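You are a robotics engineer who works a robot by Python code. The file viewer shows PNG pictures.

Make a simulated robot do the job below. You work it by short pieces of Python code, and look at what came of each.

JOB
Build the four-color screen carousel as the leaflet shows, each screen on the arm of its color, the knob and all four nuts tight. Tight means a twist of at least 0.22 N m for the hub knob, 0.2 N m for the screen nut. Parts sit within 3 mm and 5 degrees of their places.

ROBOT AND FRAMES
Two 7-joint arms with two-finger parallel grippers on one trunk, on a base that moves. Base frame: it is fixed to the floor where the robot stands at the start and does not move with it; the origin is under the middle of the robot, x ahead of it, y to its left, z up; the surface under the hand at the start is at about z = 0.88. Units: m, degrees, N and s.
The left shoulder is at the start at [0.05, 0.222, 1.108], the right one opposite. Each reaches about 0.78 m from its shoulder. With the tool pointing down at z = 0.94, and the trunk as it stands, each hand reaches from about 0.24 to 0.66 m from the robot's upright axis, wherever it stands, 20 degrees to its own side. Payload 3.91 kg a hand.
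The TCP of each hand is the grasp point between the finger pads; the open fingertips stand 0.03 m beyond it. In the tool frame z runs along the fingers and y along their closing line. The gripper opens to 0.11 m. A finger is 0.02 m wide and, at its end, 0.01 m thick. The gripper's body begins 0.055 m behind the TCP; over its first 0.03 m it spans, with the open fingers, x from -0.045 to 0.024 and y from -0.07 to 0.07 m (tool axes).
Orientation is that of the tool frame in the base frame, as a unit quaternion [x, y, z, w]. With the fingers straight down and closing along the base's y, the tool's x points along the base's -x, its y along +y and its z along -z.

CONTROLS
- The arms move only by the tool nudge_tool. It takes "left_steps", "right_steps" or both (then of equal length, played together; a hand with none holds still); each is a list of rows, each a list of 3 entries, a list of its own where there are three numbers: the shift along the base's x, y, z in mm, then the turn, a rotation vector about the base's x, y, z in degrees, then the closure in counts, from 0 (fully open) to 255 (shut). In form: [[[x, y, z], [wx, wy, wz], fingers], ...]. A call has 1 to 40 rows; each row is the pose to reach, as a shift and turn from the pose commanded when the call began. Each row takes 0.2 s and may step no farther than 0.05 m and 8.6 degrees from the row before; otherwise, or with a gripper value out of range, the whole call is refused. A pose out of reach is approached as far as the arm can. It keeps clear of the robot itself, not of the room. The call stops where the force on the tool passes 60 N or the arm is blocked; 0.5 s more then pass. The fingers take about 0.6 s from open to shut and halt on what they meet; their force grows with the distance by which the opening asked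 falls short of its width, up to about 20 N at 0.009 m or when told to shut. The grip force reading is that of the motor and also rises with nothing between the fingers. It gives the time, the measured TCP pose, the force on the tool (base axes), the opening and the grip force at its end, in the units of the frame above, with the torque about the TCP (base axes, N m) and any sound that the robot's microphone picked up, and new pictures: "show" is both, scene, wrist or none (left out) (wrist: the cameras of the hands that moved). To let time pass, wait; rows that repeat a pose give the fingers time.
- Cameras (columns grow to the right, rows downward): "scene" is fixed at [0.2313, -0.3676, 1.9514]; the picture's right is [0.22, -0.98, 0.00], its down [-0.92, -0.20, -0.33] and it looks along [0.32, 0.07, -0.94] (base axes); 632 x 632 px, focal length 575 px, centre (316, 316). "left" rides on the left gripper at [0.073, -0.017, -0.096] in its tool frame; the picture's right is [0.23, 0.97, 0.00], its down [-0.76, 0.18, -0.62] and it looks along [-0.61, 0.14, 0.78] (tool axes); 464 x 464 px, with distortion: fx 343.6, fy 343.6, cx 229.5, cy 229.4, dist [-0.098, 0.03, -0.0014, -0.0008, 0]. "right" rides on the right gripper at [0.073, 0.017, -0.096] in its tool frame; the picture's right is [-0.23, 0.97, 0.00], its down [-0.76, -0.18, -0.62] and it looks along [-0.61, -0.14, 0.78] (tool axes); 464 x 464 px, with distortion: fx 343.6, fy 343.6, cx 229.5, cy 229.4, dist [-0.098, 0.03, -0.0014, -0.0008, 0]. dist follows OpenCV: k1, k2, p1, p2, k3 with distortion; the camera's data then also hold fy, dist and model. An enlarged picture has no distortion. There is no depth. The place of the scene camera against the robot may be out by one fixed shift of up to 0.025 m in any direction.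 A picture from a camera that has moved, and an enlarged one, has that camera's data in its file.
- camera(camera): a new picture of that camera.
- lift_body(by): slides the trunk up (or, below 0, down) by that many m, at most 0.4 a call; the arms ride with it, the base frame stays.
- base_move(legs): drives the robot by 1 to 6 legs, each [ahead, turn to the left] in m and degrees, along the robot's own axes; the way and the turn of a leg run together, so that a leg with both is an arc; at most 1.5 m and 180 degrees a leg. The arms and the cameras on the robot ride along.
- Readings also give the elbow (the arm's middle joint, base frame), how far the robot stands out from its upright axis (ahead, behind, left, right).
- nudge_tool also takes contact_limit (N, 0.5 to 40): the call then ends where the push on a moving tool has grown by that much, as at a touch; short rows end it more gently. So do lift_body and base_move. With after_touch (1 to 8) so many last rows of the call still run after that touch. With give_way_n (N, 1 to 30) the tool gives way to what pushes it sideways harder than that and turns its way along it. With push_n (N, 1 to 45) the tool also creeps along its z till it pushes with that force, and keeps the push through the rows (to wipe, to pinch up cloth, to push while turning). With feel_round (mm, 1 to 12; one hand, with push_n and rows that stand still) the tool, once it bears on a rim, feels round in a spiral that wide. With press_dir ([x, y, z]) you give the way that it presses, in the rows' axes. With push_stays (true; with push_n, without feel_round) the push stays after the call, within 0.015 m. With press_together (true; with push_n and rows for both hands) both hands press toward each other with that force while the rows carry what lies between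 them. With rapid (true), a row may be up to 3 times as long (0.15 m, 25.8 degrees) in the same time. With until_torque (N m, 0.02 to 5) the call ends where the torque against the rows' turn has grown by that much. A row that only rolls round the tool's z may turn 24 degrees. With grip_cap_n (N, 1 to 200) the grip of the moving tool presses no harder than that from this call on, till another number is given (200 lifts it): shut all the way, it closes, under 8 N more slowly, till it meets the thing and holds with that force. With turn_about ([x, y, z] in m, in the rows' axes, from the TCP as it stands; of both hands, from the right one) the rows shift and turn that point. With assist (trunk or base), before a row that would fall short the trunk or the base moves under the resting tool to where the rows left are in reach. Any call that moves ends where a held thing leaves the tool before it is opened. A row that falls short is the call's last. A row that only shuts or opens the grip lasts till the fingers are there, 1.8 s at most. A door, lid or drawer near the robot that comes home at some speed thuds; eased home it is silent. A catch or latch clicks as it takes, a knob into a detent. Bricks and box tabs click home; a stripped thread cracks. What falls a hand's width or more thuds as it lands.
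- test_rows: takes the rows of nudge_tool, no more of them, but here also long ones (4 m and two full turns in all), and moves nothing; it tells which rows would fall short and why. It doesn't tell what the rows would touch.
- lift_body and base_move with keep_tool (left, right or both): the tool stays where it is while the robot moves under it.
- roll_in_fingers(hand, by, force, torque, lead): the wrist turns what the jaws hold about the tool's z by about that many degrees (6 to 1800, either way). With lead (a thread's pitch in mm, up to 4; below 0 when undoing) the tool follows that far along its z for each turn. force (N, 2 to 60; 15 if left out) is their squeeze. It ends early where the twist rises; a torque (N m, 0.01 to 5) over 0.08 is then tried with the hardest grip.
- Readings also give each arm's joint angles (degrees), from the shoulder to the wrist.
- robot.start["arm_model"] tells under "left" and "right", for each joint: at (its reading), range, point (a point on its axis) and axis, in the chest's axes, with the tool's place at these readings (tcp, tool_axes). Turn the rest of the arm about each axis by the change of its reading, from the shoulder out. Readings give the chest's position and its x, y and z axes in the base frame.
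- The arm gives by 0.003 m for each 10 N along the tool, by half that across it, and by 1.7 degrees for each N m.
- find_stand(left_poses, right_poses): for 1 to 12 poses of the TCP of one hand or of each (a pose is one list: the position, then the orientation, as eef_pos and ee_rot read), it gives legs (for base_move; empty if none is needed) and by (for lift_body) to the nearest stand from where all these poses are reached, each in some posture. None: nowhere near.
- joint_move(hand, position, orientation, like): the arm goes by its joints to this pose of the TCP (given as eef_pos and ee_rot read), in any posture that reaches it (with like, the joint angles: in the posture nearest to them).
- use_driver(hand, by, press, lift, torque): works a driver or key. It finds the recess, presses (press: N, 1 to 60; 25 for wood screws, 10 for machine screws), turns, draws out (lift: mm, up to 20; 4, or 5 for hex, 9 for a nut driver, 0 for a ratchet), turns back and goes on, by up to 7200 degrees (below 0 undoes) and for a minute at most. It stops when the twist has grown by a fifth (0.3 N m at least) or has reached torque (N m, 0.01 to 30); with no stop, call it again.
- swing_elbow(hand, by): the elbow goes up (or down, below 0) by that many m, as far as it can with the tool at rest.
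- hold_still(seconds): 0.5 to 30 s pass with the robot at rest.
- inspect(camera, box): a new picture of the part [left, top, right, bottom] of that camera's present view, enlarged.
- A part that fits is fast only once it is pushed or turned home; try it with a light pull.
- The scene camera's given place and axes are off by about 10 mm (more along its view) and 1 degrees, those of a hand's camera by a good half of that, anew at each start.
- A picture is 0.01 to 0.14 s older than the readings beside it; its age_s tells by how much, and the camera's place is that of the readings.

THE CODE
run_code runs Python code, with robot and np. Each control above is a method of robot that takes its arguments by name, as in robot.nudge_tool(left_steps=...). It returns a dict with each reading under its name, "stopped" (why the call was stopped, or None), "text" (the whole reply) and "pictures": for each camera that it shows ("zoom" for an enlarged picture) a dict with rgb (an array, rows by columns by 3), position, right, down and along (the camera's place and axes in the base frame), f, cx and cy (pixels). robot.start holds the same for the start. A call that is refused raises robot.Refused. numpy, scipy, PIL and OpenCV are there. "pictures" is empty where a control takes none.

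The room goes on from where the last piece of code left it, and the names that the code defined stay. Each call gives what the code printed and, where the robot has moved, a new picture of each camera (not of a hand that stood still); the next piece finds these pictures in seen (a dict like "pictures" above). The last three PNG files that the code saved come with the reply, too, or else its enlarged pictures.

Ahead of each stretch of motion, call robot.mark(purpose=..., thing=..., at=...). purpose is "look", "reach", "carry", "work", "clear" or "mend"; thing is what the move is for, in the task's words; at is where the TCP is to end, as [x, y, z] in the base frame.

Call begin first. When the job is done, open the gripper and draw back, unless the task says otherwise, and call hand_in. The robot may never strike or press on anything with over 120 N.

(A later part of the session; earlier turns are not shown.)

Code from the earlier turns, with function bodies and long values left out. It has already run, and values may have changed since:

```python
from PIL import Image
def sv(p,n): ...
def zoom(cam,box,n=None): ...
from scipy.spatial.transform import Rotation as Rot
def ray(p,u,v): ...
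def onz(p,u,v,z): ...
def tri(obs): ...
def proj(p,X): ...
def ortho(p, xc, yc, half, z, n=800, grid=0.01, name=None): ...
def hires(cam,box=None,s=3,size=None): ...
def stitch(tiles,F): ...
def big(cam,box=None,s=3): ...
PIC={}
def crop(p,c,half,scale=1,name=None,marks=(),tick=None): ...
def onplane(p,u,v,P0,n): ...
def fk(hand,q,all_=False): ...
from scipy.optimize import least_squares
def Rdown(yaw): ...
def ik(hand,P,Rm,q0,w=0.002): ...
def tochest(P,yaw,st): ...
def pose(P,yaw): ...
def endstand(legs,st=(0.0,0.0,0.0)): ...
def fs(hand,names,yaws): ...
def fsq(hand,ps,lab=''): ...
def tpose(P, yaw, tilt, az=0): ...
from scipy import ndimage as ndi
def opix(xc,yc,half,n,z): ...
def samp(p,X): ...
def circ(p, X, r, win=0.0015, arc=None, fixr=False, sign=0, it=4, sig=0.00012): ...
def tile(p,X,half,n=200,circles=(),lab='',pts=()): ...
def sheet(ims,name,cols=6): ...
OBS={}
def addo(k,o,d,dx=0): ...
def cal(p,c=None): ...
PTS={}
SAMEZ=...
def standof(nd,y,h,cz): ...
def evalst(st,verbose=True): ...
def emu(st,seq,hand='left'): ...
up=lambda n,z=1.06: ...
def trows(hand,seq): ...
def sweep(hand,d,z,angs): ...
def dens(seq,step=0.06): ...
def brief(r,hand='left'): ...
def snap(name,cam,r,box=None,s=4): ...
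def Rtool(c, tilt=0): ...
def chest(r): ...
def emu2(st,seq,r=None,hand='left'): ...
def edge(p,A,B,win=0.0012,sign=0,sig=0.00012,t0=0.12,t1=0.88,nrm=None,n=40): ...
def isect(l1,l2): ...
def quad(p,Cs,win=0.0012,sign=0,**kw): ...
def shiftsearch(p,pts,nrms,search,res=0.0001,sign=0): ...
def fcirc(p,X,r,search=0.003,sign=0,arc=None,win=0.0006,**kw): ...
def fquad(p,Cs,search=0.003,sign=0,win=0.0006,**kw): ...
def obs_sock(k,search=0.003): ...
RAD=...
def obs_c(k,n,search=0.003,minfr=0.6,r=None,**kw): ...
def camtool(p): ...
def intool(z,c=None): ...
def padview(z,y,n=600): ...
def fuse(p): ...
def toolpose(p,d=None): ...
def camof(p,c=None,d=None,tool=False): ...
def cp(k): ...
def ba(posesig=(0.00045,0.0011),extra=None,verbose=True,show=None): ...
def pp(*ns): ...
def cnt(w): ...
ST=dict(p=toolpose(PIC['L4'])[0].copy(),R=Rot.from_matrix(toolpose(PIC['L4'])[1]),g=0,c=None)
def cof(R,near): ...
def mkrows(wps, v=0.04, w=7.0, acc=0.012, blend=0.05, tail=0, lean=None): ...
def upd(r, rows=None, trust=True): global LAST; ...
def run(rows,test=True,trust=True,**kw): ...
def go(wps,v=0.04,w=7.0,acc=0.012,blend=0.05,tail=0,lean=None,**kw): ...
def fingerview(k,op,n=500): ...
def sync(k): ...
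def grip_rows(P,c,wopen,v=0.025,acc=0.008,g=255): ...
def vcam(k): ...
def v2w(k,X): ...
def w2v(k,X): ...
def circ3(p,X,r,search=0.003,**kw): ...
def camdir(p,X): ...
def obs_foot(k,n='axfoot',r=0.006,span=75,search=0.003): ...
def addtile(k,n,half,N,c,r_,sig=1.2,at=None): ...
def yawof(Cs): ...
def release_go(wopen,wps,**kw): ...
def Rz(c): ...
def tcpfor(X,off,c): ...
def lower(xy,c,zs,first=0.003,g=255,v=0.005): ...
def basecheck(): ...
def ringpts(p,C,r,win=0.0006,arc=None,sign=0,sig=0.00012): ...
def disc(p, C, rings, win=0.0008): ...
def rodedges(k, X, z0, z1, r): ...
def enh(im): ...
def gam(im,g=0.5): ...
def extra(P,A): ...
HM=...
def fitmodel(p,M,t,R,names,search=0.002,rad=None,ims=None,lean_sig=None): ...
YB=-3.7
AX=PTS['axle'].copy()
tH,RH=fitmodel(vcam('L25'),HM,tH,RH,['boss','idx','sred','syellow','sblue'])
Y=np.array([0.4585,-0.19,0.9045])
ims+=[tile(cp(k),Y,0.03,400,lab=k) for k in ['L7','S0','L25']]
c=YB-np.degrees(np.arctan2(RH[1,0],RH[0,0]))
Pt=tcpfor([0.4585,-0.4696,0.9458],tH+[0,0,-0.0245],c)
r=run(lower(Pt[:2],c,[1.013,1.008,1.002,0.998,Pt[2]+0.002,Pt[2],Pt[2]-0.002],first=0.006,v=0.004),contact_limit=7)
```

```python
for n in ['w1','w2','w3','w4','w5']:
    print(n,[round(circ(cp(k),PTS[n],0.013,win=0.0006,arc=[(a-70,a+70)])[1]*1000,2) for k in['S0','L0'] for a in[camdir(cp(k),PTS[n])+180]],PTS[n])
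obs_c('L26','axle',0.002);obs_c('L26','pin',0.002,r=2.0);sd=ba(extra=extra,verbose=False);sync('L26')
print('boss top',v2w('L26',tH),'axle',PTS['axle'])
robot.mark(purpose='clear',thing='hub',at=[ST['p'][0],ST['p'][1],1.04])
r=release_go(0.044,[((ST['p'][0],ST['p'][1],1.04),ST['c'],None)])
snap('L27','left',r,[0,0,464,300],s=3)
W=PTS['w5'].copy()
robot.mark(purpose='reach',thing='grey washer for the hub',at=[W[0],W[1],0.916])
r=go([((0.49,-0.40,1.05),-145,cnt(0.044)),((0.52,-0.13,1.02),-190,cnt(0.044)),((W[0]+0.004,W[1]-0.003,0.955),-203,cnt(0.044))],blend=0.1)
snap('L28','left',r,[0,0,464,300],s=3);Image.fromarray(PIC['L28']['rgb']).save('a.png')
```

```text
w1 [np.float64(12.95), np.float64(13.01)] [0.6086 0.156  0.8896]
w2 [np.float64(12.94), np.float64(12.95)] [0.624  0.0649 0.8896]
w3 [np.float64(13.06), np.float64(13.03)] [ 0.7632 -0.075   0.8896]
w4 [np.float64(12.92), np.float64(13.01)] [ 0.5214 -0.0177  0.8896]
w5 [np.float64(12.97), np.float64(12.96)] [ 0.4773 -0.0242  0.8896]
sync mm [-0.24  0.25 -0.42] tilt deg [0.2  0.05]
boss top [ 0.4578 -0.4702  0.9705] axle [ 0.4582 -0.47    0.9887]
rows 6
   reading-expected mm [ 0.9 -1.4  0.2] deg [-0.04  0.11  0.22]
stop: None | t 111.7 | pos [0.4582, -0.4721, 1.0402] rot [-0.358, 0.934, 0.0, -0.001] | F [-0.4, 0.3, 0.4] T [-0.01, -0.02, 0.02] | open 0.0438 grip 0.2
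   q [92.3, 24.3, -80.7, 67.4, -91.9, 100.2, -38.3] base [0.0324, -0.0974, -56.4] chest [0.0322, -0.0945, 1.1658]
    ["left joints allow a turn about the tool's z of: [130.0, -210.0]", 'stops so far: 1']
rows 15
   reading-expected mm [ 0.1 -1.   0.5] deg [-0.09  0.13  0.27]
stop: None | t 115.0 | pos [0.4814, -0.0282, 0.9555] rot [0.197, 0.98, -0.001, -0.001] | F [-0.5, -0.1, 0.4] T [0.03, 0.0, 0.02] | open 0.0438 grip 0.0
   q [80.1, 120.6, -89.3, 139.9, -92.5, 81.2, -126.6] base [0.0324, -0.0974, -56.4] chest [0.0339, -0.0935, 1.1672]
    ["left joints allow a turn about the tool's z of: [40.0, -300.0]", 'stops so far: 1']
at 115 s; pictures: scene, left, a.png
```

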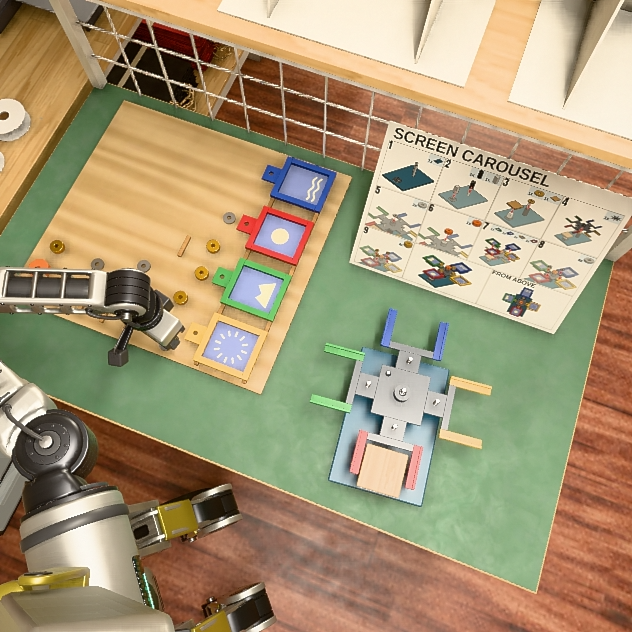

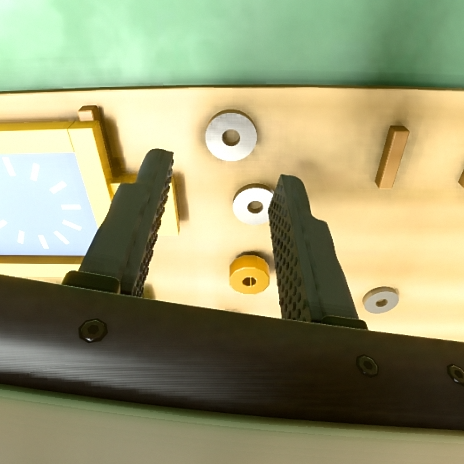

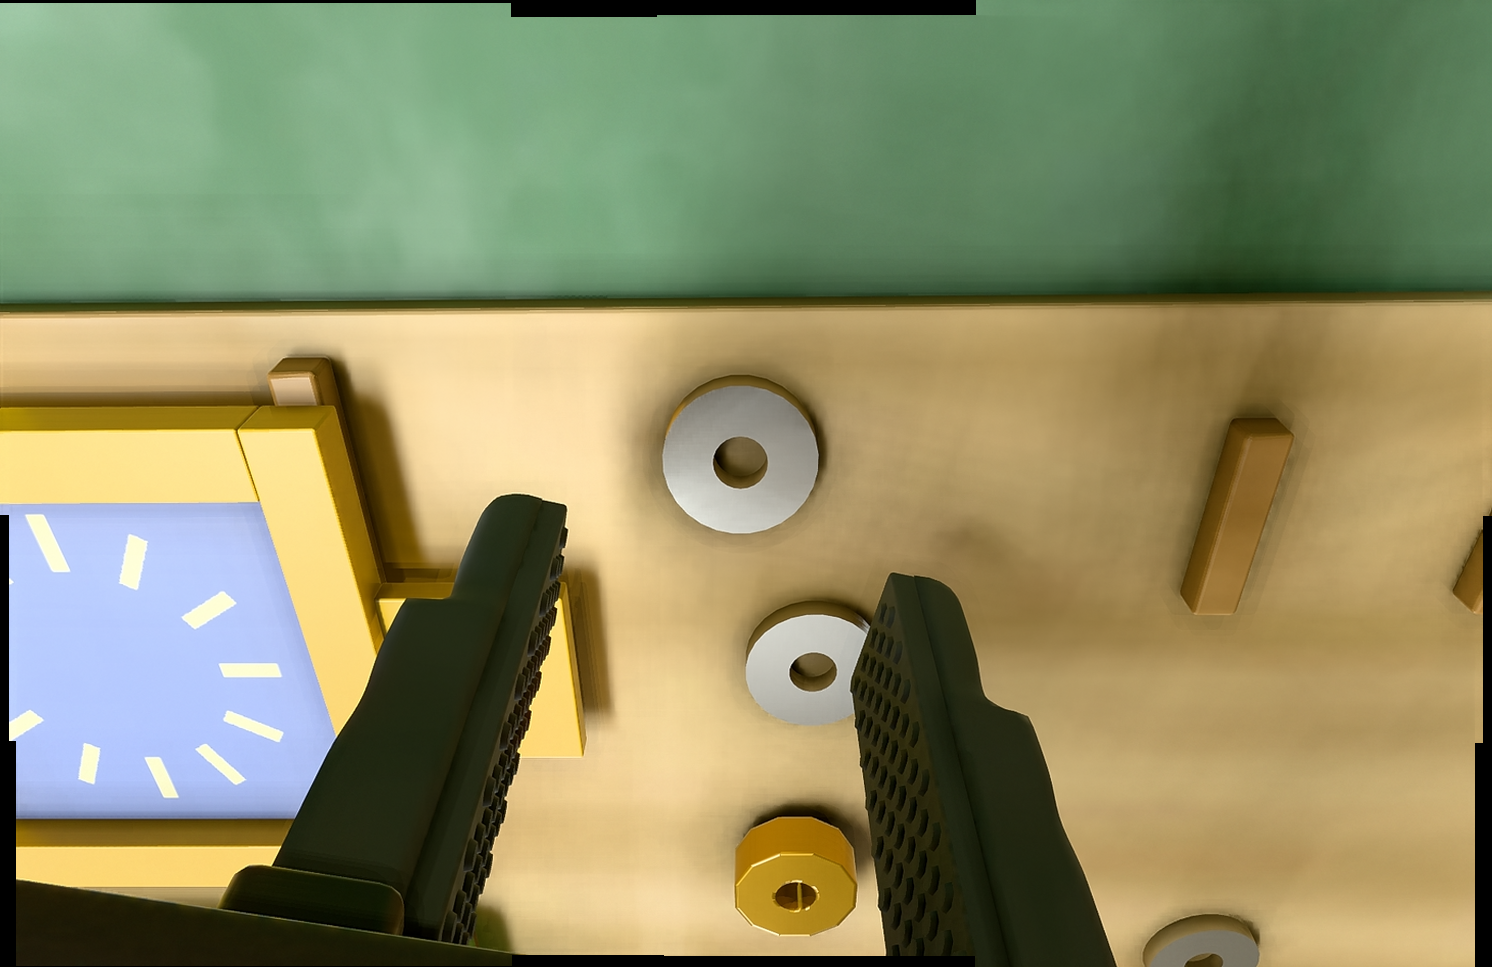

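```python
ims=[obs_c('L28',n,0.003) for n in ['w5','w4','n4']]
snap('S3','scene',r,[290,290,510,510],s=6)
for n in ['red','green','blue','yellow']:
    PTS['H'+n]=np.array([0.4580,-0.4701,0.9707])+Rz(YB)@HM['s'+n];RAD['H'+n]=3.0
    ims.append(obs_c('S3','H'+n,0.002))
ims.append(obs_c('S3','axle',0.001))
for n in ['Hred','Hyellow','axle']: ims.append(obs_c('L27',n,0.002))
sheet(ims,'a.png')
SAMEZ.append(['Hblue','Hgreen','Hred','Hyellow'])
def extra(P,A): return [(np.hypot(*(P['idx']-P['boss'])[:2])-0.04243)/0.0001]
sd=ba(extra=extra,show=3);pp('w5','w4','axle','Hred','Hyellow','Hgreen','Hblue');sync('L28')
p=cp('L28');W=PTS['w5']
for dz in [0.004,0.005,0.006]: print(dz,circ(p,W-[0,0,dz],0.013,win=0.0008,arc=[(120,200)],fixr=True)[0]-W)
```

```text
scene [-9.34 -1.62 11.86] [-0.46   0.707  0.701] sd [1.29 1.14 0.77] [0.061 0.066 0.028]
left [ 4.32 -0.64 -1.88] [-0.389 -0.652  0.096] sd [0.18 0.29 0.49] [0.049 0.05  0.037]
{'w': 9.7, 'zt': 30.5, 'yp': 0.77, 'xc': -0.07} [0.1  0.1  0.2  0.26]
pad [-0.4  0.2  0.  -0.7  0.  -0.2  0.1 -0.   0.8  0.7 -0.3  0.1  0.2  0.  -0.4  0.2  0.  -0.7  0.  -0.2  0.1 -0.   0.8  0.7 -0.3  0.1  0.2  0. ]
L27 3 med 0.06 max 0.1 axle [ 0.07 -0.17  0.19] [-0.005 -0.001  0.009]
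L28 3 med 0.06 max 0.1 n4 [-0.03 -0.27 -0.13] [-0.005  0.005 -0.012]
S3 5 med 0.03 max 0.1 Hred
w5 [ 0.4773 -0.0241  0.8896] [0.2 0.2 0.6]
w4 [ 0.5214 -0.0177  0.8896] [0.2 0.2 0.6]
axle [ 0.4583 -0.4699  0.9886] [0.3 0.2 0.5]
Hred [ 0.398  -0.4665  0.976 ] [0.3 0.2 0.6]
Hyellow [ 0.4539 -0.5302  0.976 ] [0.3 0.2 0.6]
Hgreen [ 0.4617 -0.4105  0.976 ] [0.3 0.2 0.6]
Hblue [ 0.5177 -0.4742  0.976 ] [0.3 0.2 0.6]
sync mm [ 0.31 -0.12 -0.01] tilt deg [-0.21 -0.01]
0.004 [-0.0003  0.0001 -0.004 ]
0.005 [ 0.     0.    -0.005]
0.006 [ 0.0004 -0.0001 -0.006 ]
at 115 s; pictures: a.png
```

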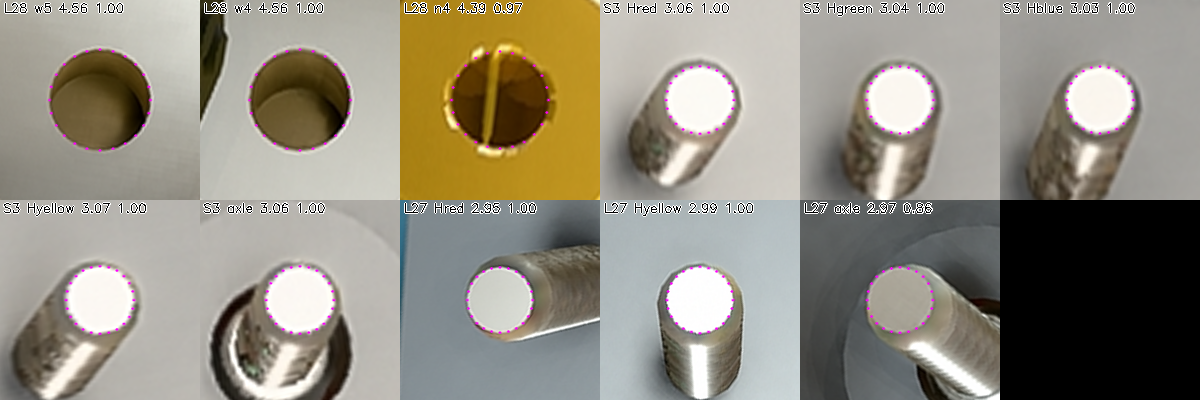

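```python
ZT=0.8846
r=run(grip_rows(np.r_[W[:2],ZT+0.0305+0.0005],-203,0.037,v=0.018,acc=0.006))
assert abs(r['left_opening']-0.0248)<0.003
AX=PTS['axle'].copy()
robot.mark(purpose='carry',thing='grey washer onto the axle',at=[AX[0],AX[1],1.002])
r=go([((W[0]+0.008,W[1]-0.005,0.975),-203,255),((0.52,-0.16,1.03),-195,255),((AX[0]+0.005,AX[1]+0.035,1.045),-184,255),((AX[0]-0.0005,AX[1]+0.001,1.027),-184,255)],blend=0.06)
snap('L29','left',r,[0,0,464,300],s=3);Image.fromarray(PIC['L29']['rgb']).save('a.png')
```

```text
reading-expected mm [-0.8  0.9  1.5] deg [ 0.05  0.22 -0.18]
stop: None | t 116.9 | pos [0.4765, -0.0232, 0.9171] rot [0.201, 0.98, 0.0, -0.002] | F [0.2, -0.1, 0.3] T [0.02, 0.03, -0.01] | open 0.024 grip 19.7
   q [77.3, 119.9, -96.7, 139.7, -99.5, 73.8, -125.7] base [0.0324, -0.0974, -56.4] chest [0.0328, -0.0945, 1.1634]
    ["left joints allow a turn about the tool's z of: [40.0, -300.0]", 'stops so far: 1']
rows 17
   reading-expected mm [ 0.  -0.7  0.1] deg [-0.01 -0.34 -0.13]
stop: None | t 120.8 | pos [0.4578, -0.4696, 1.0271] rot [0.036, 0.999, 0.0, 0.003] | F [0.4, 0.3, -1.2] T [-0.01, 0.0, 0.0] | open 0.024 grip 20.2
   q [89.8, 25.2, -79.5, 69.4, -94.1, 99.8, -83.7] base [0.0324, -0.0974, -56.4] chest [0.0331, -0.0949, 1.1659]
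    ["left joints allow a turn about the tool's z of: [80.0, -260.0]", 'stops so far: 1']
at 121 s; pictures: scene, left, a.png
```

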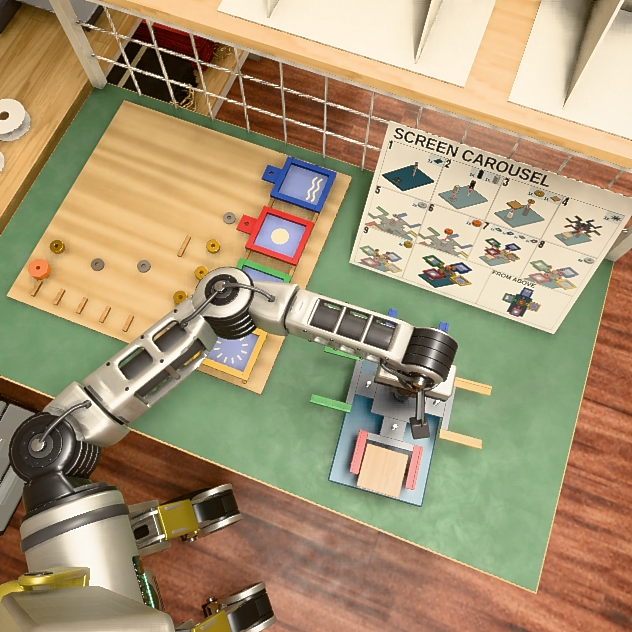

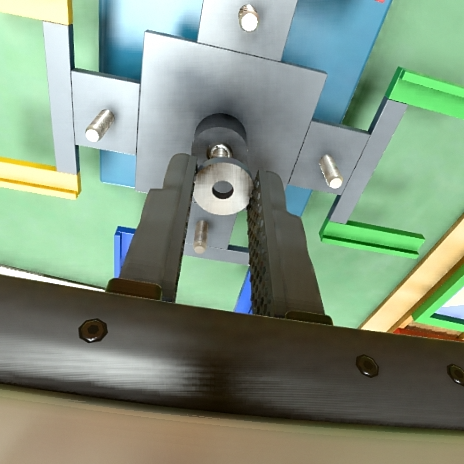

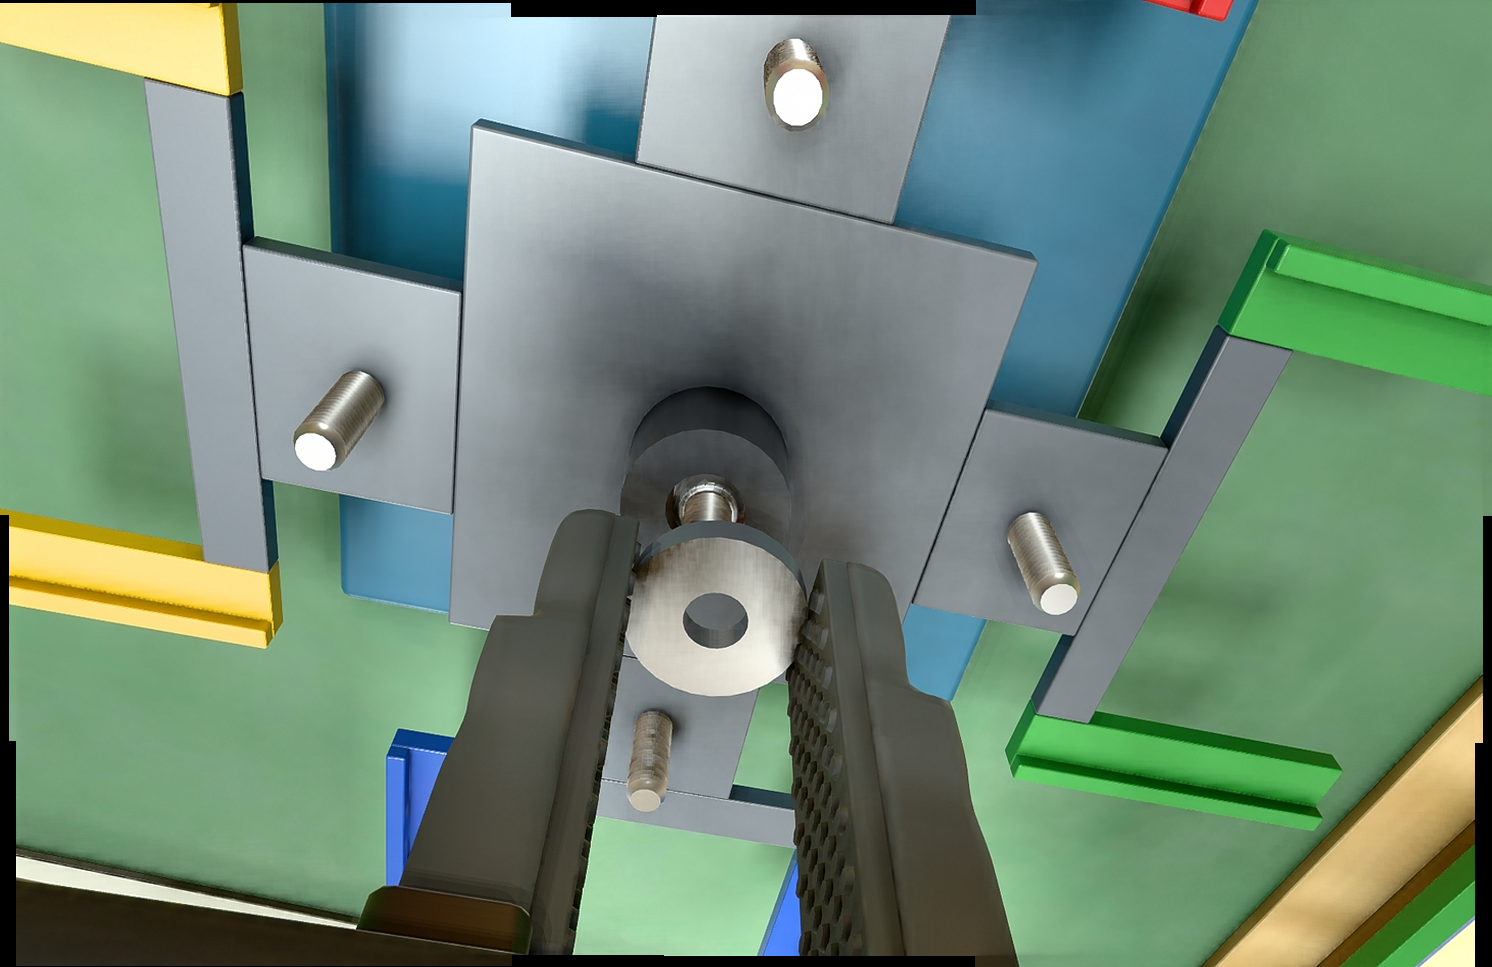

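```python
ims=[obs_c('L29','H'+n,0.003) for n in ['red','green','blue','yellow']]
sd=ba(extra=extra,show=1);sync('L29')
def heldwasher(k):
    q=vcam(k);a=circ3(q,[0,0,-0.026],0.00456,search=0.004)
    C=q['position']+(a[0]-q['position'])*(-0.0265-q['position'][2])/(a[0][2]-q['position'][2])
    d=disc(q,C,[(0.00456,None),(0.01299,[(-55,55),(125,235)])]);d=disc(q,d[0],[(0.00456,None),(0.01299,[(-55,55),(125,235)])],win=0.0004)
    print('washer in hand',np.round(d[0]*1000,2),d[1],d[2]);return d[0]
HW=heldwasher('L29');print(w2v('L29',PTS['axle']));sheet(ims,'a.png')
```

```text
scene [-9.19 -1.8  11.63] [-0.47   0.704  0.698] sd [1.28 1.13 0.76] [0.06  0.066 0.028]
left [ 4.38 -0.68 -2.08] [-0.403 -0.666  0.092] sd [0.18 0.29 0.48] [0.048 0.049 0.035]
{'w': 9.71, 'zt': 30.5, 'yp': 0.83, 'xc': -0.03} [0.1  0.1  0.19 0.26]
pad [-0.3  0.2  0.1 -0.7 -0.  -0.2  0.1 -0.   0.6  0.7 -0.1  0.2  0.3  0.  -0.3  0.2  0.1 -0.7 -0.  -0.2  0.1 -0.   0.6  0.7 -0.1  0.2  0.3  0. ]
L29 4 med 0.06 max 0.1 Hred [-0.53  1.05  0.35] [ 0.012  0.003 -0.017]
sync mm [-0.44  1.4   0.14] tilt deg [0.3  0.05]
washer in hand [ -0.87   0.05 -25.73] [-0.04  0.37] 0.99
[-0.0009  0.0021 -0.0386]
at 121 s; pictures: a.png
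```

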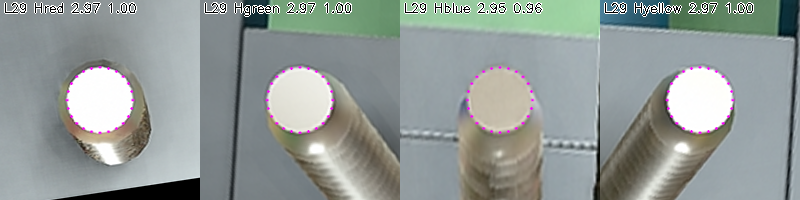

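```python
c=ST['c'];Pt=tcpfor(np.r_[PTS['axle'][:2],0.9705],HW+[0,0,-0.005],c);print(Pt)
r=run(lower(Pt[:2],c,[1.019,Pt[2]+0.002,Pt[2],Pt[2]-0.0012],first=0.004,v=0.004),contact_limit=4)
snap('L30','left',r,[60,0,420,300],s=3);Image.fromarray(PIC['L30']['rgb']).save('a.png')
```

```text
[ 0.4574 -0.4699  1.0012]
   reading-expected mm [-0.2  0.4  1.8] deg [-0.11  0.23 -0.04]
stop: None | t 123.1 | pos [0.4572, -0.4695, 1.0018] rot [0.037, 0.999, -0.001, -0.002] | F [0.4, 0.5, 2.4] T [0.03, -0.01, 0.02] | open 0.024 grip 20.3
   q [87.3, 25.3, -80.3, 69.5, -95.1, 97.0, -84.0] base [0.0324, -0.0974, -56.4] chest [0.0329, -0.0949, 1.166]
    ["left joints allow a turn about the tool's z of: [80.0, -260.0]", 'stops so far: 1']
at 123 s; pictures: scene, left, a.png
```

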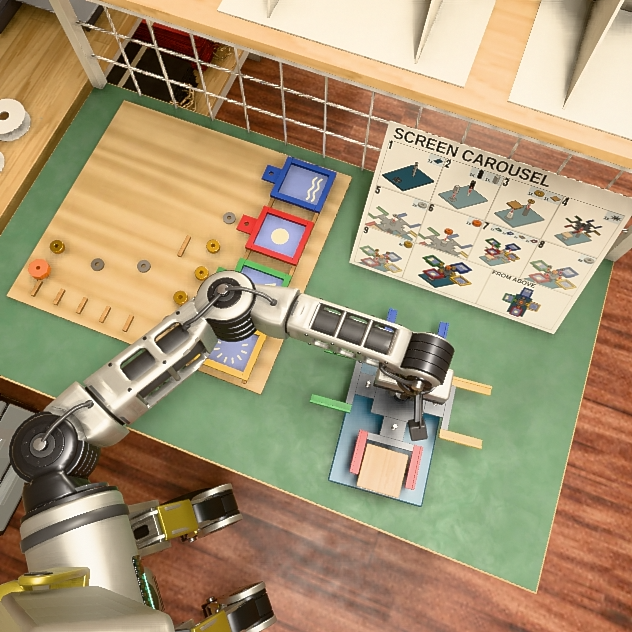

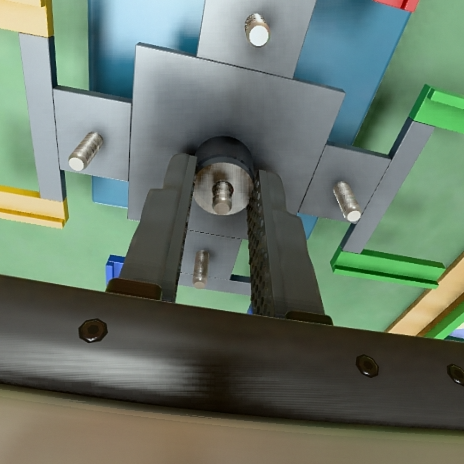

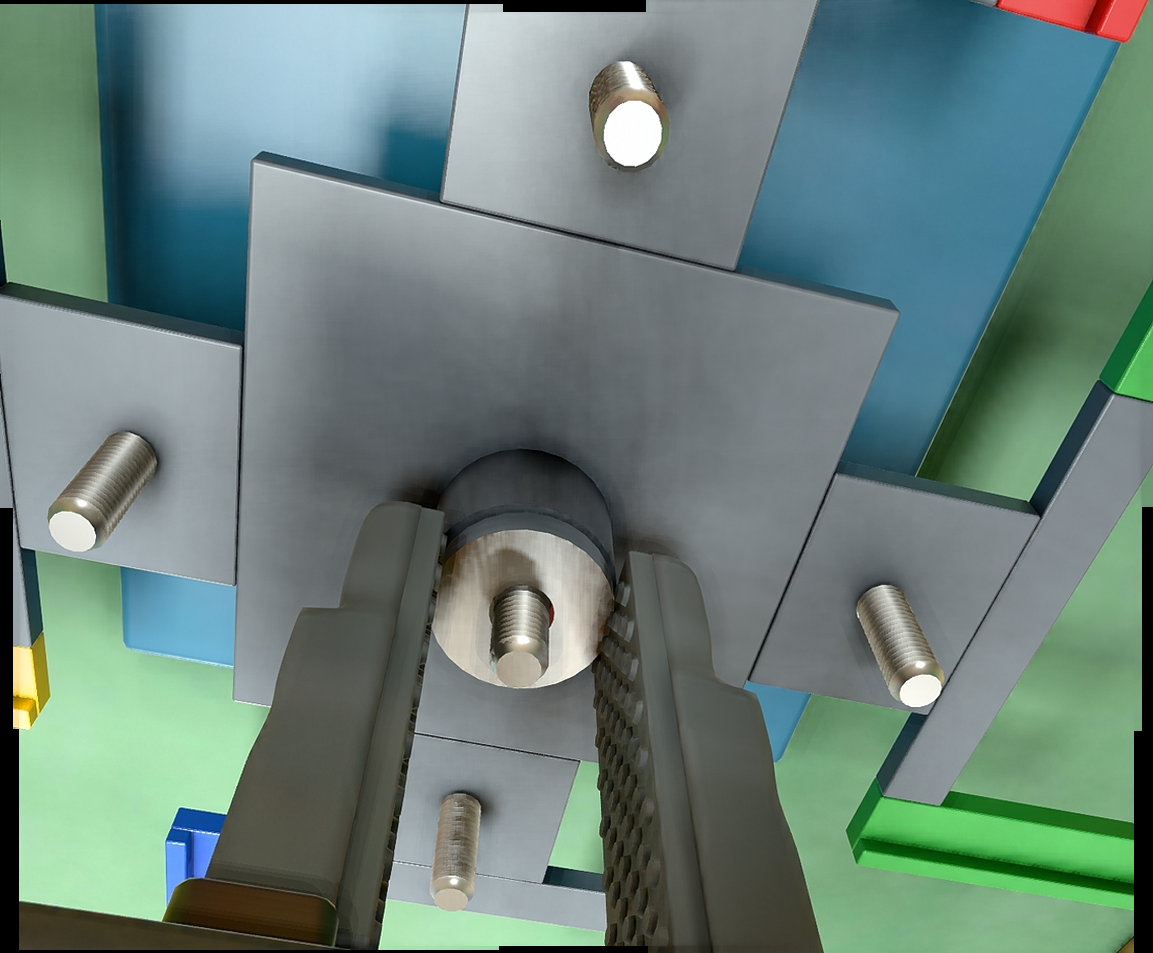

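```python
for n in ['red','green','blue','yellow']: obs_c('L30','H'+n,0.003)
obs_c('L30','axle',0.002)
sd=ba(extra=extra,verbose=False);sync('L30')
def rodview(p,X,z0,z1,r=0.004):
    a=np.radians(camdir(p,X)+np.linspace(-70,70,160));zs=np.arange(z1,z0,-0.00004)
    P=np.stack([X[0]+r*np.cos(a)[None,:]+0*zs[:,None],X[1]+r*np.sin(a)[None,:]+0*zs[:,None],zs[:,None]+0*a[None,:]],-1)
    return np.clip(samp(p,P),0,255).astype(np.uint8)
z=dict(zoom('left',[45,110,123,188]),cam='left',**{k:PIC['L30'][k] for k in('Tp','TR','d')})
ims=[rodview(camof(z),PTS['Hyellow'],0.952,0.976),rodview(cp('L15'),PTS['axle'],0.9646,0.9886)[:600],rodview(cp('L8'),PTS['axle'],0.9646,0.9886)[:600]]
ims=[i[:600] for i in ims]
for im in ims:
    s=im[100:420,50:110].mean((1,2));s=s-ndi.gaussian_filter1d(s,20);F=np.abs(np.fft.rfft(s*np.hanning(len(s)),8192));k=np.argmax(F[80:])+80;print('pitch',8192/k*0.04)
sheet(ims,'b.png')
K=PTS['knob'].copy();sheet([tile(cp(k),K,0.028,500,pts=[K]) for k in['S2','L9']],'c.png');print(K)
```

```text
sync mm [-0.02  0.02  0.45] tilt deg [-0.25 -0.11]
pitch 1.2506870229007634
pitch 1.2412121212121212
pitch 1.255478927203065
[0.5716 0.2576 0.9068]
at 123 s; pictures: b.png, c.png
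```

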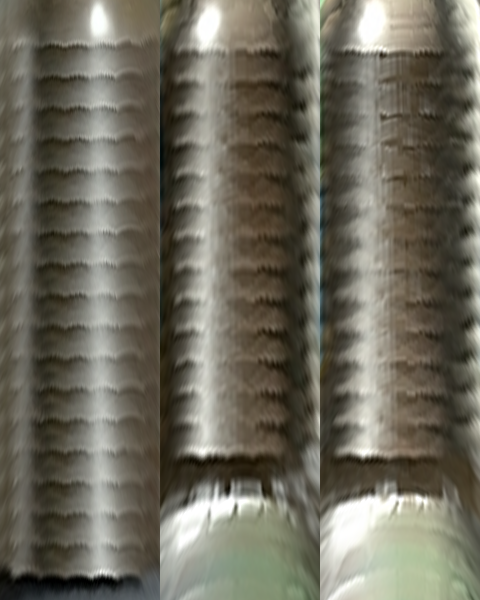

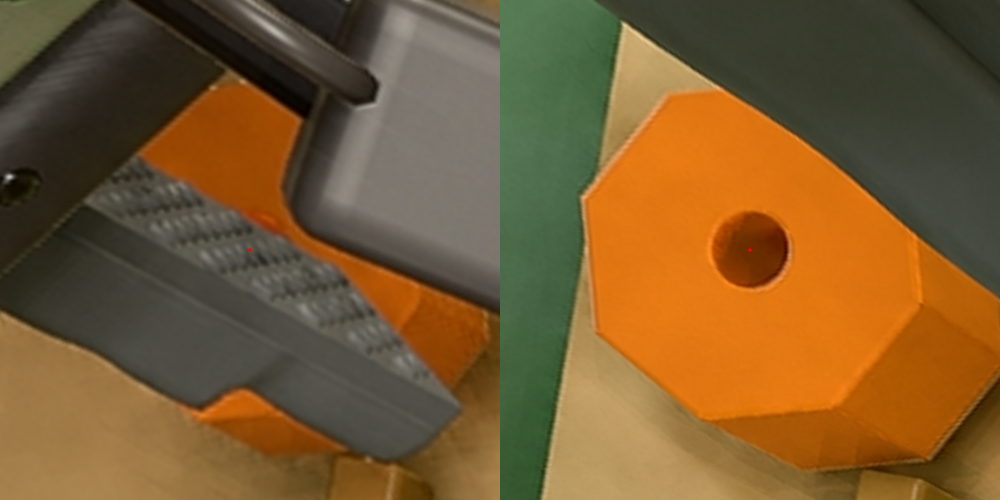

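```python
robot.mark(purpose='clear',thing='grey washer on the hub',at=[ST['p'][0],ST['p'][1],1.04])
r=release_go(0.038,[((ST['p'][0],ST['p'][1],1.04),ST['c'],None)])
robot.mark(purpose='reach',thing='orange hub knob',at=[K[0],K[1],0.92])
r=go([((0.50,-0.38,1.05),-165,cnt(0.045)),((0.58,-0.05,1.03),-95,cnt(0.055)),((K[0]+0.002,K[1]-0.02,0.99),-45,cnt(0.056)),((K[0],K[1],0.965),-39.2,cnt(0.056))],blend=0.08,w=8)
snap('L31','left',r,[0,0,464,300],s=3);Image.fromarray(PIC['L31']['rgb']).save('a.png')
```

```text
rows 5
   reading-expected mm [ 0.2 -0.8 -0.3] deg [-0.11  0.23 -0.01]
stop: None | t 124.8 | pos [0.4576, -0.4706, 1.0397] rot [0.037, 0.999, -0.001, -0.002] | F [0.3, -0.5, 0.2] T [0.0, 0.0, 0.0] | open 0.0379 grip 0.1
   q [91.0, 24.7, -78.9, 68.3, -93.3, 100.9, -84.2] base [0.0324, -0.0974, -56.4] chest [0.0331, -0.095, 1.1659]
    ["left joints allow a turn about the tool's z of: [80.0, -260.0]", 'stops so far: 1']
rows 23
   reading-expected mm [-0.6  0.3 -2.7] deg [-0.03  0.25 -0.06]
stop: None | t 130.0 | pos [0.571, 0.2579, 0.9623] rot [0.942, -0.336, -0.002, 0.001] | F [-0.9, -0.2, -0.4] T [-0.02, 0.02, -0.01] | open 0.0561 grip 0.1
   q [88.0, 143.1, -92.2, 95.4, -88.8, 86.7, -30.3] base [0.0324, -0.0974, -56.4] chest [0.0335, -0.0952, 1.1635]
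    ["left joints allow a turn about the tool's z of: [140.0, -200.0]", 'stops so far: 1']
at 130 s; pictures: scene, left, a.png
```

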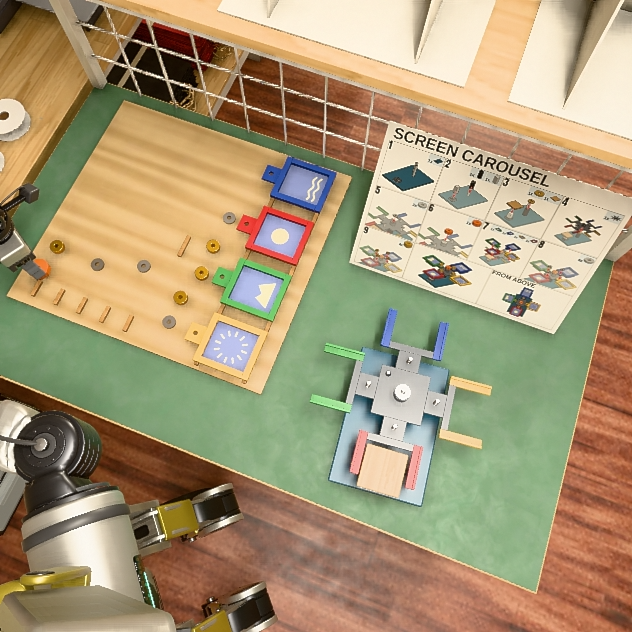

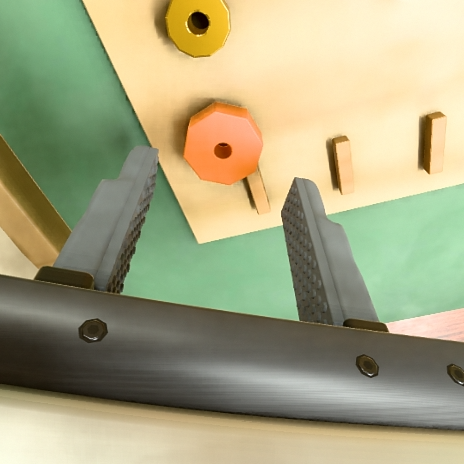

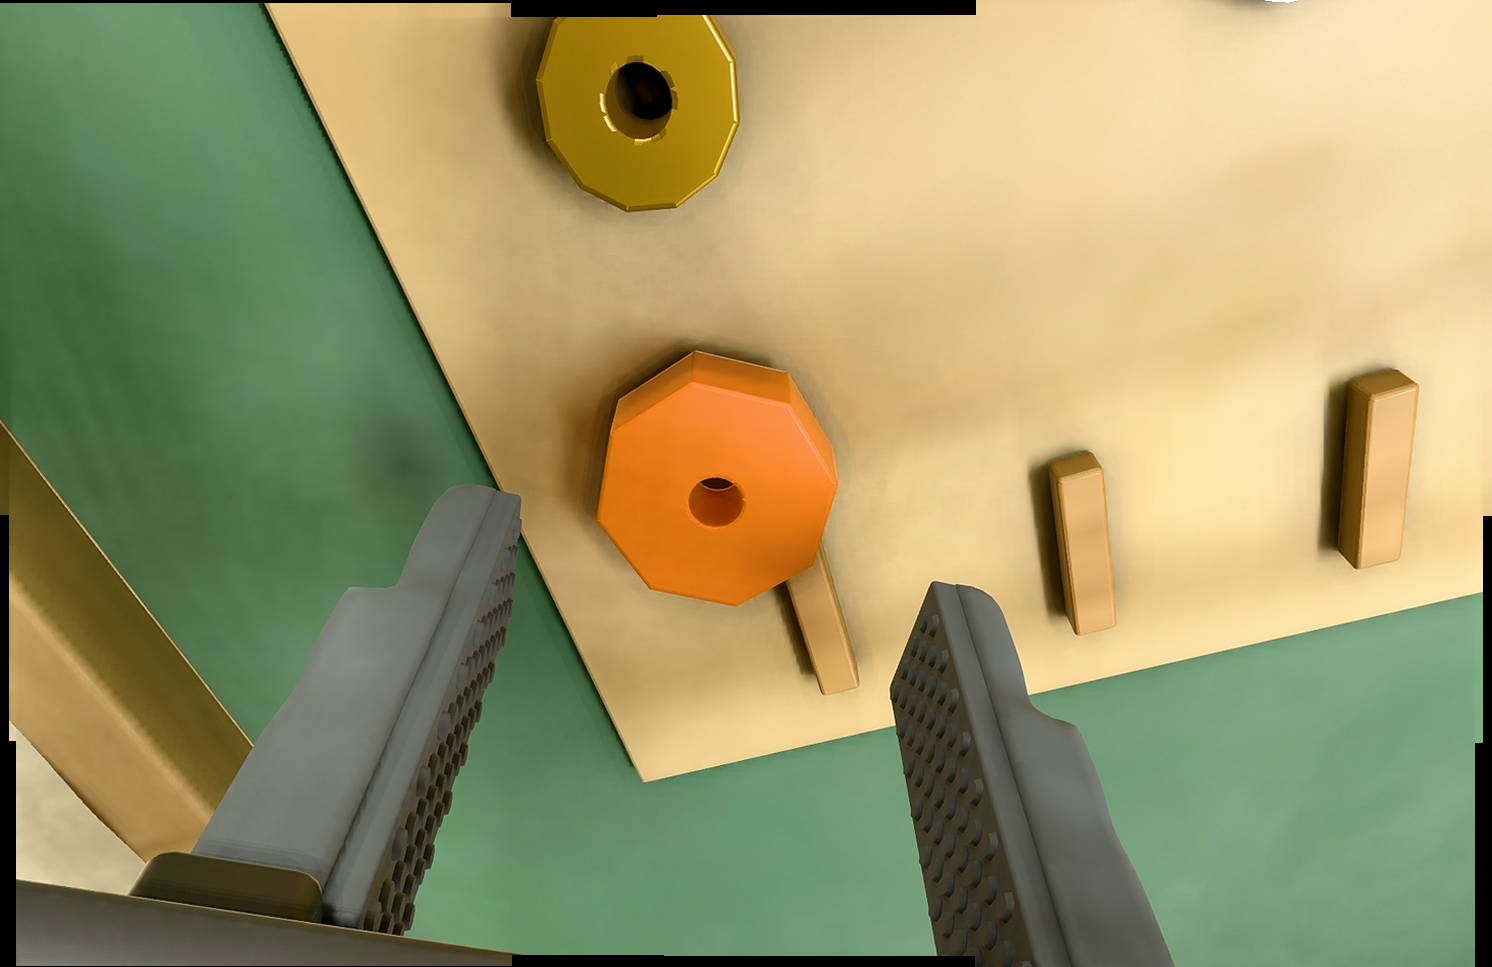

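```python
OBS.pop(('S2','knob'),None)
ims=[obs_c('L31',n,0.003) for n in ['knob','n1']]
sd=ba(extra=extra,show=1);sync('L31');pp('knob','n1')
def polyfit(p,C,ap,N,arcs=None,yaw0=None):
    th=np.radians(np.arange(0,360,1.5) if arcs is None else np.concatenate([np.arange(a,b,1.5) for a,b in arcs]))
    st=0.00004;rr=np.arange(ap-0.0012,ap/np.cos(np.pi/N)+0.0012,st)
    P=np.stack([C[0]+np.cos(th)[:,None]*rr,C[1]+np.sin(th)[:,None]*rr,np.full((len(th),len(rr)),C[2])],-1)
    g=np.linalg.norm(ndi.gaussian_filter1d(samp(p,P),3,axis=1,order=1,mode='nearest'),axis=2)
    E=P[np.arange(len(th)),g.argmax(1),:2]-C[:2]
    def f(x):
        a=x[0]+np.arange(N)*2*np.pi/N;return (E@np.stack([np.cos(a),np.sin(a)])).max(1)-x[1]
    best=min((least_squares(f,[y,ap],loss='cauchy',f_scale=0.0001,x_scale=[0.05,1e-3]) for y in np.linspace(0,2*np.pi/N,4,endpoint=False)),key=lambda s:s.cost)
    return np.degrees(best.x[0])%(360/N),best.x[1],float(np.mean(np.abs(best.fun)<0.0002))
p=cp('L31');K=PTS['knob'].copy();print(polyfit(p,K,0.018,8,[(50,230)]))
yk,apk,_=polyfit(p,K,0.018,8,[(50,230)])
V=lambda z:[K+Rz(yk+22.5+45*i)@[apk/np.cos(np.pi/8),0,z-K[2]] for i in range(8)]
sheet([tile(p,K,0.028,450,pts=V(K[2])),tile(p,np.r_[K[:2],ZT],0.028,450,pts=V(ZT)),tile(p,np.r_[K[:2],ZT+0.006],0.028,450,pts=V(ZT))],'a.png')
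```

```text
scene [-9.12 -2.01 11.71] [-0.48   0.698  0.697] sd [1.2  1.11 0.73] [0.059 0.062 0.027]
left [ 4.35 -0.67 -2.09] [-0.401 -0.658  0.085] sd [0.17 0.29 0.44] [0.046 0.046 0.034]
{'w': 9.71, 'zt': 30.5, 'yp': 0.83, 'xc': -0.04} [0.1  0.1  0.19 0.25]
pad [-0.2  0.1  0.2 -0.7 -0.  -0.2  0.1  0.1  0.6  0.7 -0.1  0.2  0.4  0.1 -0.2  0.1  0.2 -0.7 -0.  -0.2  0.1  0.1  0.6  0.7 -0.1  0.2  0.4  0.1]
L31 2 med 0.07 max 0.1 knob [0.13 0.11 0.22] [ 0.003 -0.003  0.006]
sync mm [-0.75  0.84 -0.93] tilt deg [-0.2   0.02]
knob [0.5722 0.2587 0.905 ] [0.2 0.3 0.6]
n1 [0.6259 0.2425 0.9009] [0.2 0.3 0.6]
(np.float64(5.494216302800563), np.float64(0.01846884201071072), 0.9666666666666667)
at 130 s; pictures: a.png
```

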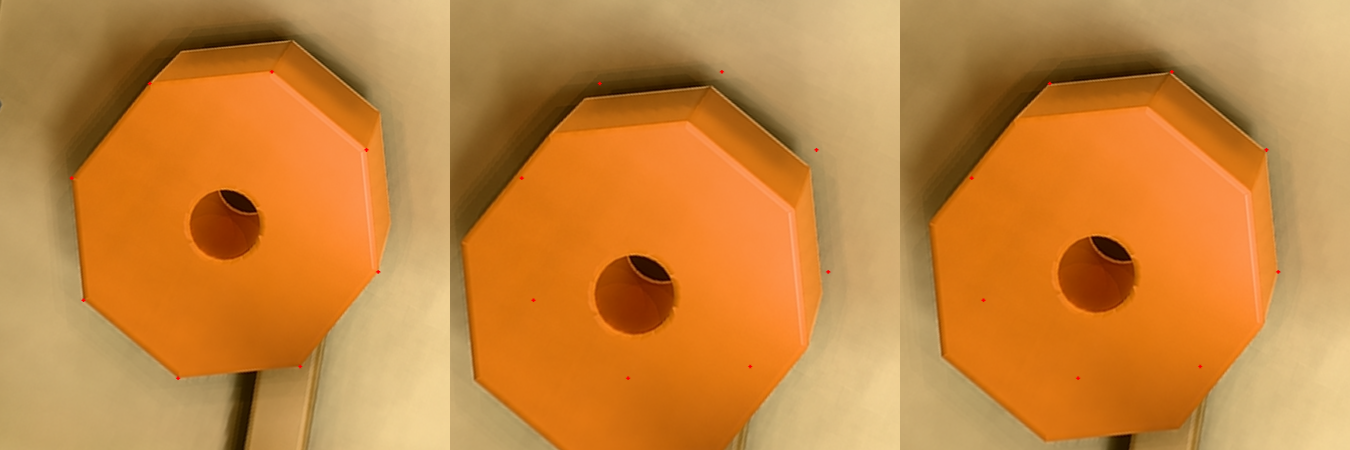

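```python
ck=yk-45
r=run(grip_rows(np.r_[K[:2],0.9208],ck,0.049,v=0.018,acc=0.006))
assert abs(r['left_opening']-0.036)<0.003
AX=PTS['axle'].copy()
robot.mark(purpose='carry',thing='orange hub knob onto the axle',at=[AX[0],AX[1],1.024])
r=go([((K[0],K[1]-0.003,0.985),ck,255),((0.58,-0.08,1.04),10,255),((AX[0]+0.012,AX[1]+0.035,1.052),55,255),((AX[0]-0.0005,AX[1]+0.001,1.032),58,255)],blend=0.07)
snap('L32','left',r,[0,0,464,300],s=3);Image.fromarray(PIC['L32']['rgb']).save('a.png')
```

```text
reading-expected mm [ 1.3 -1.4  1.3] deg [0.04 0.11 0.35]
stop: None | t 132.3 | pos [0.5735, 0.2573, 0.9221] rot [0.942, -0.335, -0.001, 0.0] | F [0.5, -0.2, 0.6] T [0.02, -0.01, 0.0] | open 0.0362 grip 20.1
   q [91.7, 142.2, -99.4, 94.2, -92.1, 81.7, -30.3] base [0.0324, -0.0974, -56.4] chest [0.033, -0.0948, 1.1647]
    ["left joints allow a turn about the tool's z of: [140.0, -200.0]", 'stops so far: 1']
rows 24
   reading-expected mm [ 0.1 -1.1  0.7] deg [-0.1  -0.06 -0.1 ]
stop: None | t 137.6 | pos [0.4579, -0.4701, 1.0327] rot [0.875, 0.484, 0.0, 0.001] | F [0.8, -0.3, -0.4] T [0.04, 0.0, -0.03] | open 0.0362 grip 20.3
   q [89.9, 24.9, -78.2, 68.8, -94.4, 100.8, 158.0] base [0.0324, -0.0974, -56.4] chest [0.0322, -0.0936, 1.1655]
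    ["left joints allow a turn about the tool's z of: [330.0, -10.0]", 'stops so far: 1']
at 138 s; pictures: scene, left, a.png
```

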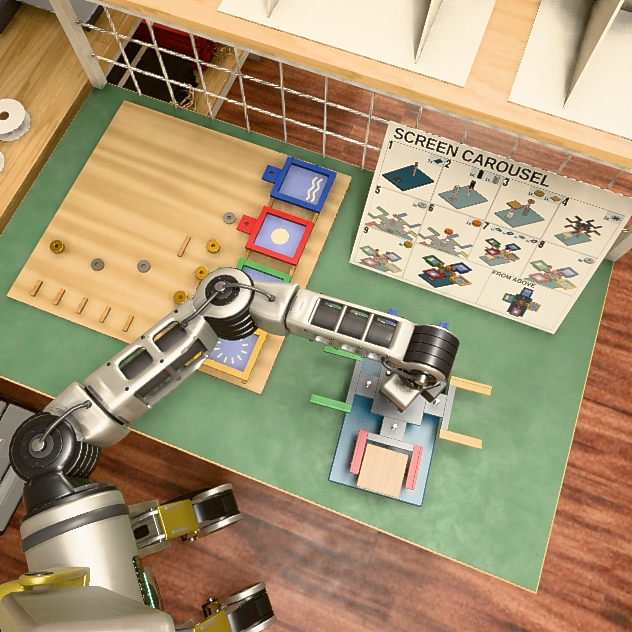

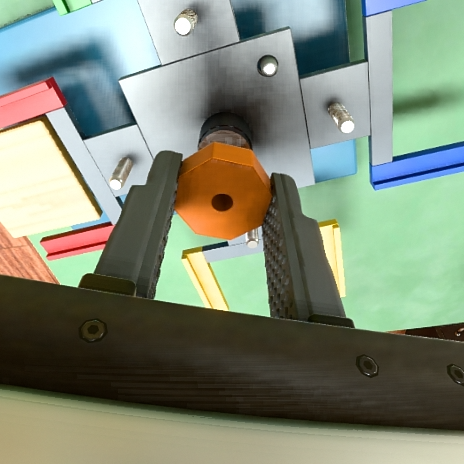

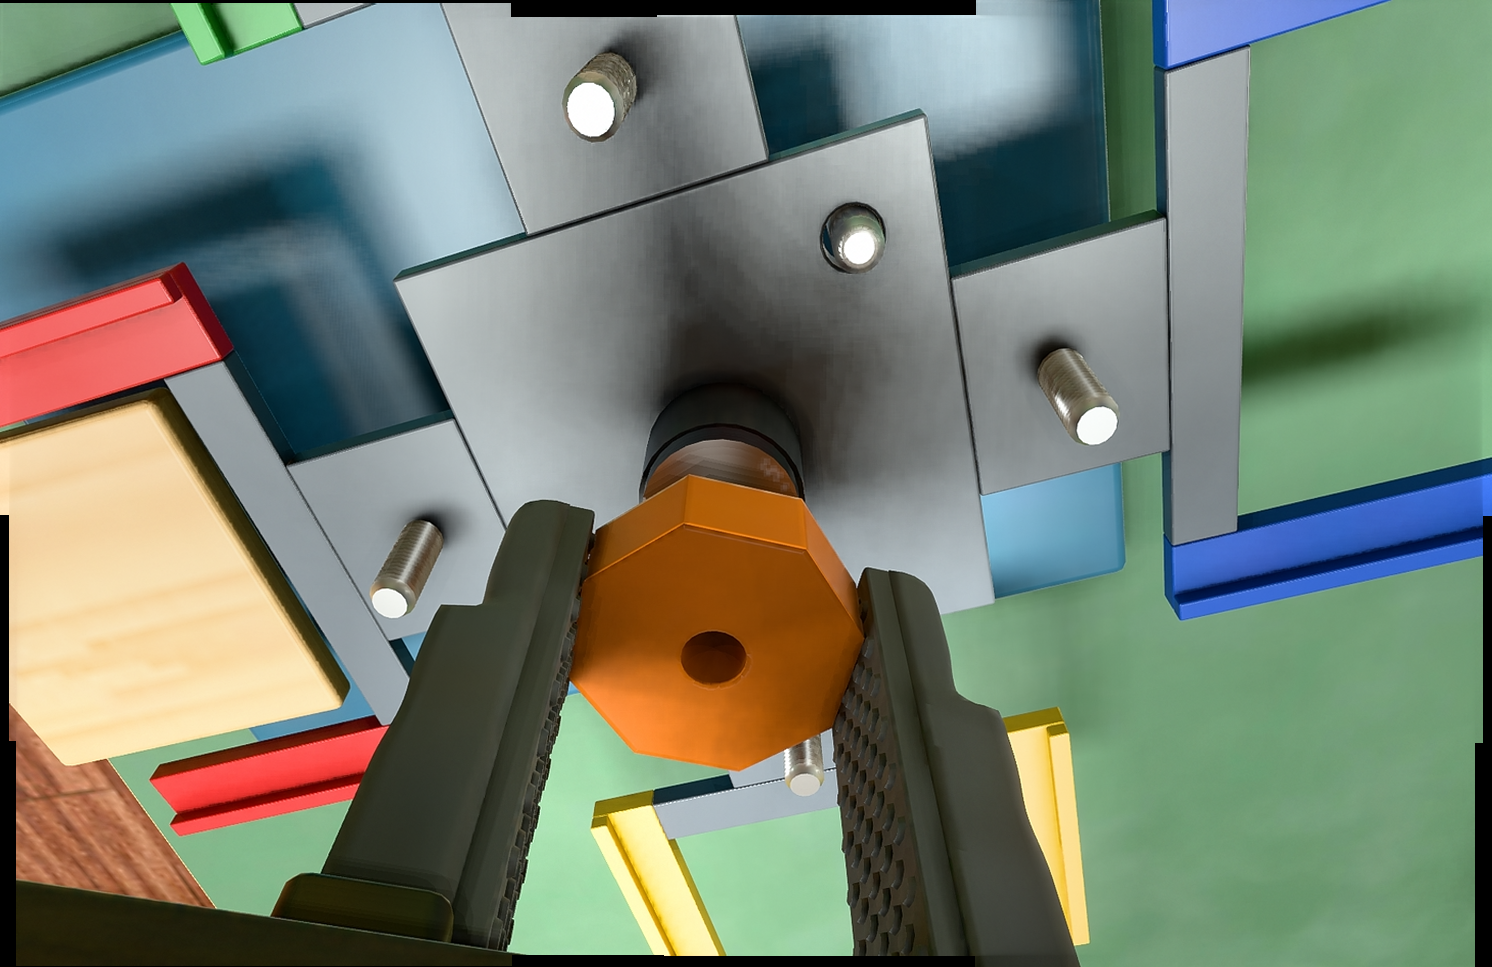

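```python
ims=[obs_c('L32','H'+n,0.003) for n in ['red','green','blue','yellow']]+[obs_c('L32','pin',0.002,r=2.0)]
sd=ba(extra=extra,show=1);sync('L32')
def heldpoly(k,z0,ap,N,rh=0.00437,arcs=[(125,235)],front=[(-60,60)]):
    q=vcam(k);C=fcirc(q,np.array([0,0,z0]),rh,0.004)[0]
    y,a,fr=polyfit(q,C,ap,N,arcs);rr=circ(q,C,rh,win=0.0005)[1]
    C2=q['position']+(C-q['position'])*ap/a
    print('held',np.round(C*1000,2),'hole r %.2f'%(rr*1000),'apothem %.2f'%(a*1000),fr,'yaw %.1f'%y,'->',np.round(C2*1000,2))
    V=[C2+Rz(y+180/N+360/N*i)@[ap/np.cos(np.pi/N),0,0] for i in range(N)]
    return C2,tile(q,C2,ap*1.5,500,[(C2,rh)],pts=V)
HK,im=heldpoly('L32',-0.0168,0.01847,8);print(w2v('L32',PTS['axle']));sheet([im],'a.png');sheet(ims,'b.png');pp('axle','Hred','Hblue')
```

```text
scene [-8.85 -1.69 11.47] [-0.468  0.69   0.705] sd [1.16 1.09 0.71] [0.059 0.06  0.025]
left [ 4.41 -0.71 -2.34] [-0.417 -0.678  0.083] sd [0.15 0.28 0.42] [0.042 0.042 0.033]
{'w': 9.73, 'zt': 30.5, 'yp': 0.9, 'xc': -0.01} [0.1  0.1  0.18 0.25]
pad [ 0.   0.2  0.4 -0.6 -0.  -0.2  0.1  0.   0.5  0.7  0.2  0.2  0.6  0.1  0.   0.2  0.4 -0.6 -0.  -0.2  0.1  0.   0.5  0.7  0.2  0.2  0.6  0.1]
L32 5 med 0.09 max 0.2 Hblue [ 0.23  0.53 -0.39] [0.007 0.013 0.052]
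sync mm [ 0.13 -0.02  0.5 ] tilt deg [ 0.03 -0.11]
held [ -1.02   0.09 -16.8 ] hole r 4.33 apothem 18.64 0.9054054054054054 yaw 0.1 -> [ -0.33   0.21 -15.78]
[-0.0002 -0.0003 -0.044 ]
axle [ 0.4581 -0.4701  0.9889] [0.2 0.2 0.5]
Hred [ 0.3979 -0.4667  0.9765] [0.2 0.2 0.5]
Hblue [ 0.5174 -0.4745  0.9765] [0.2 0.2 0.5]
at 138 s; pictures: a.png, b.png
```

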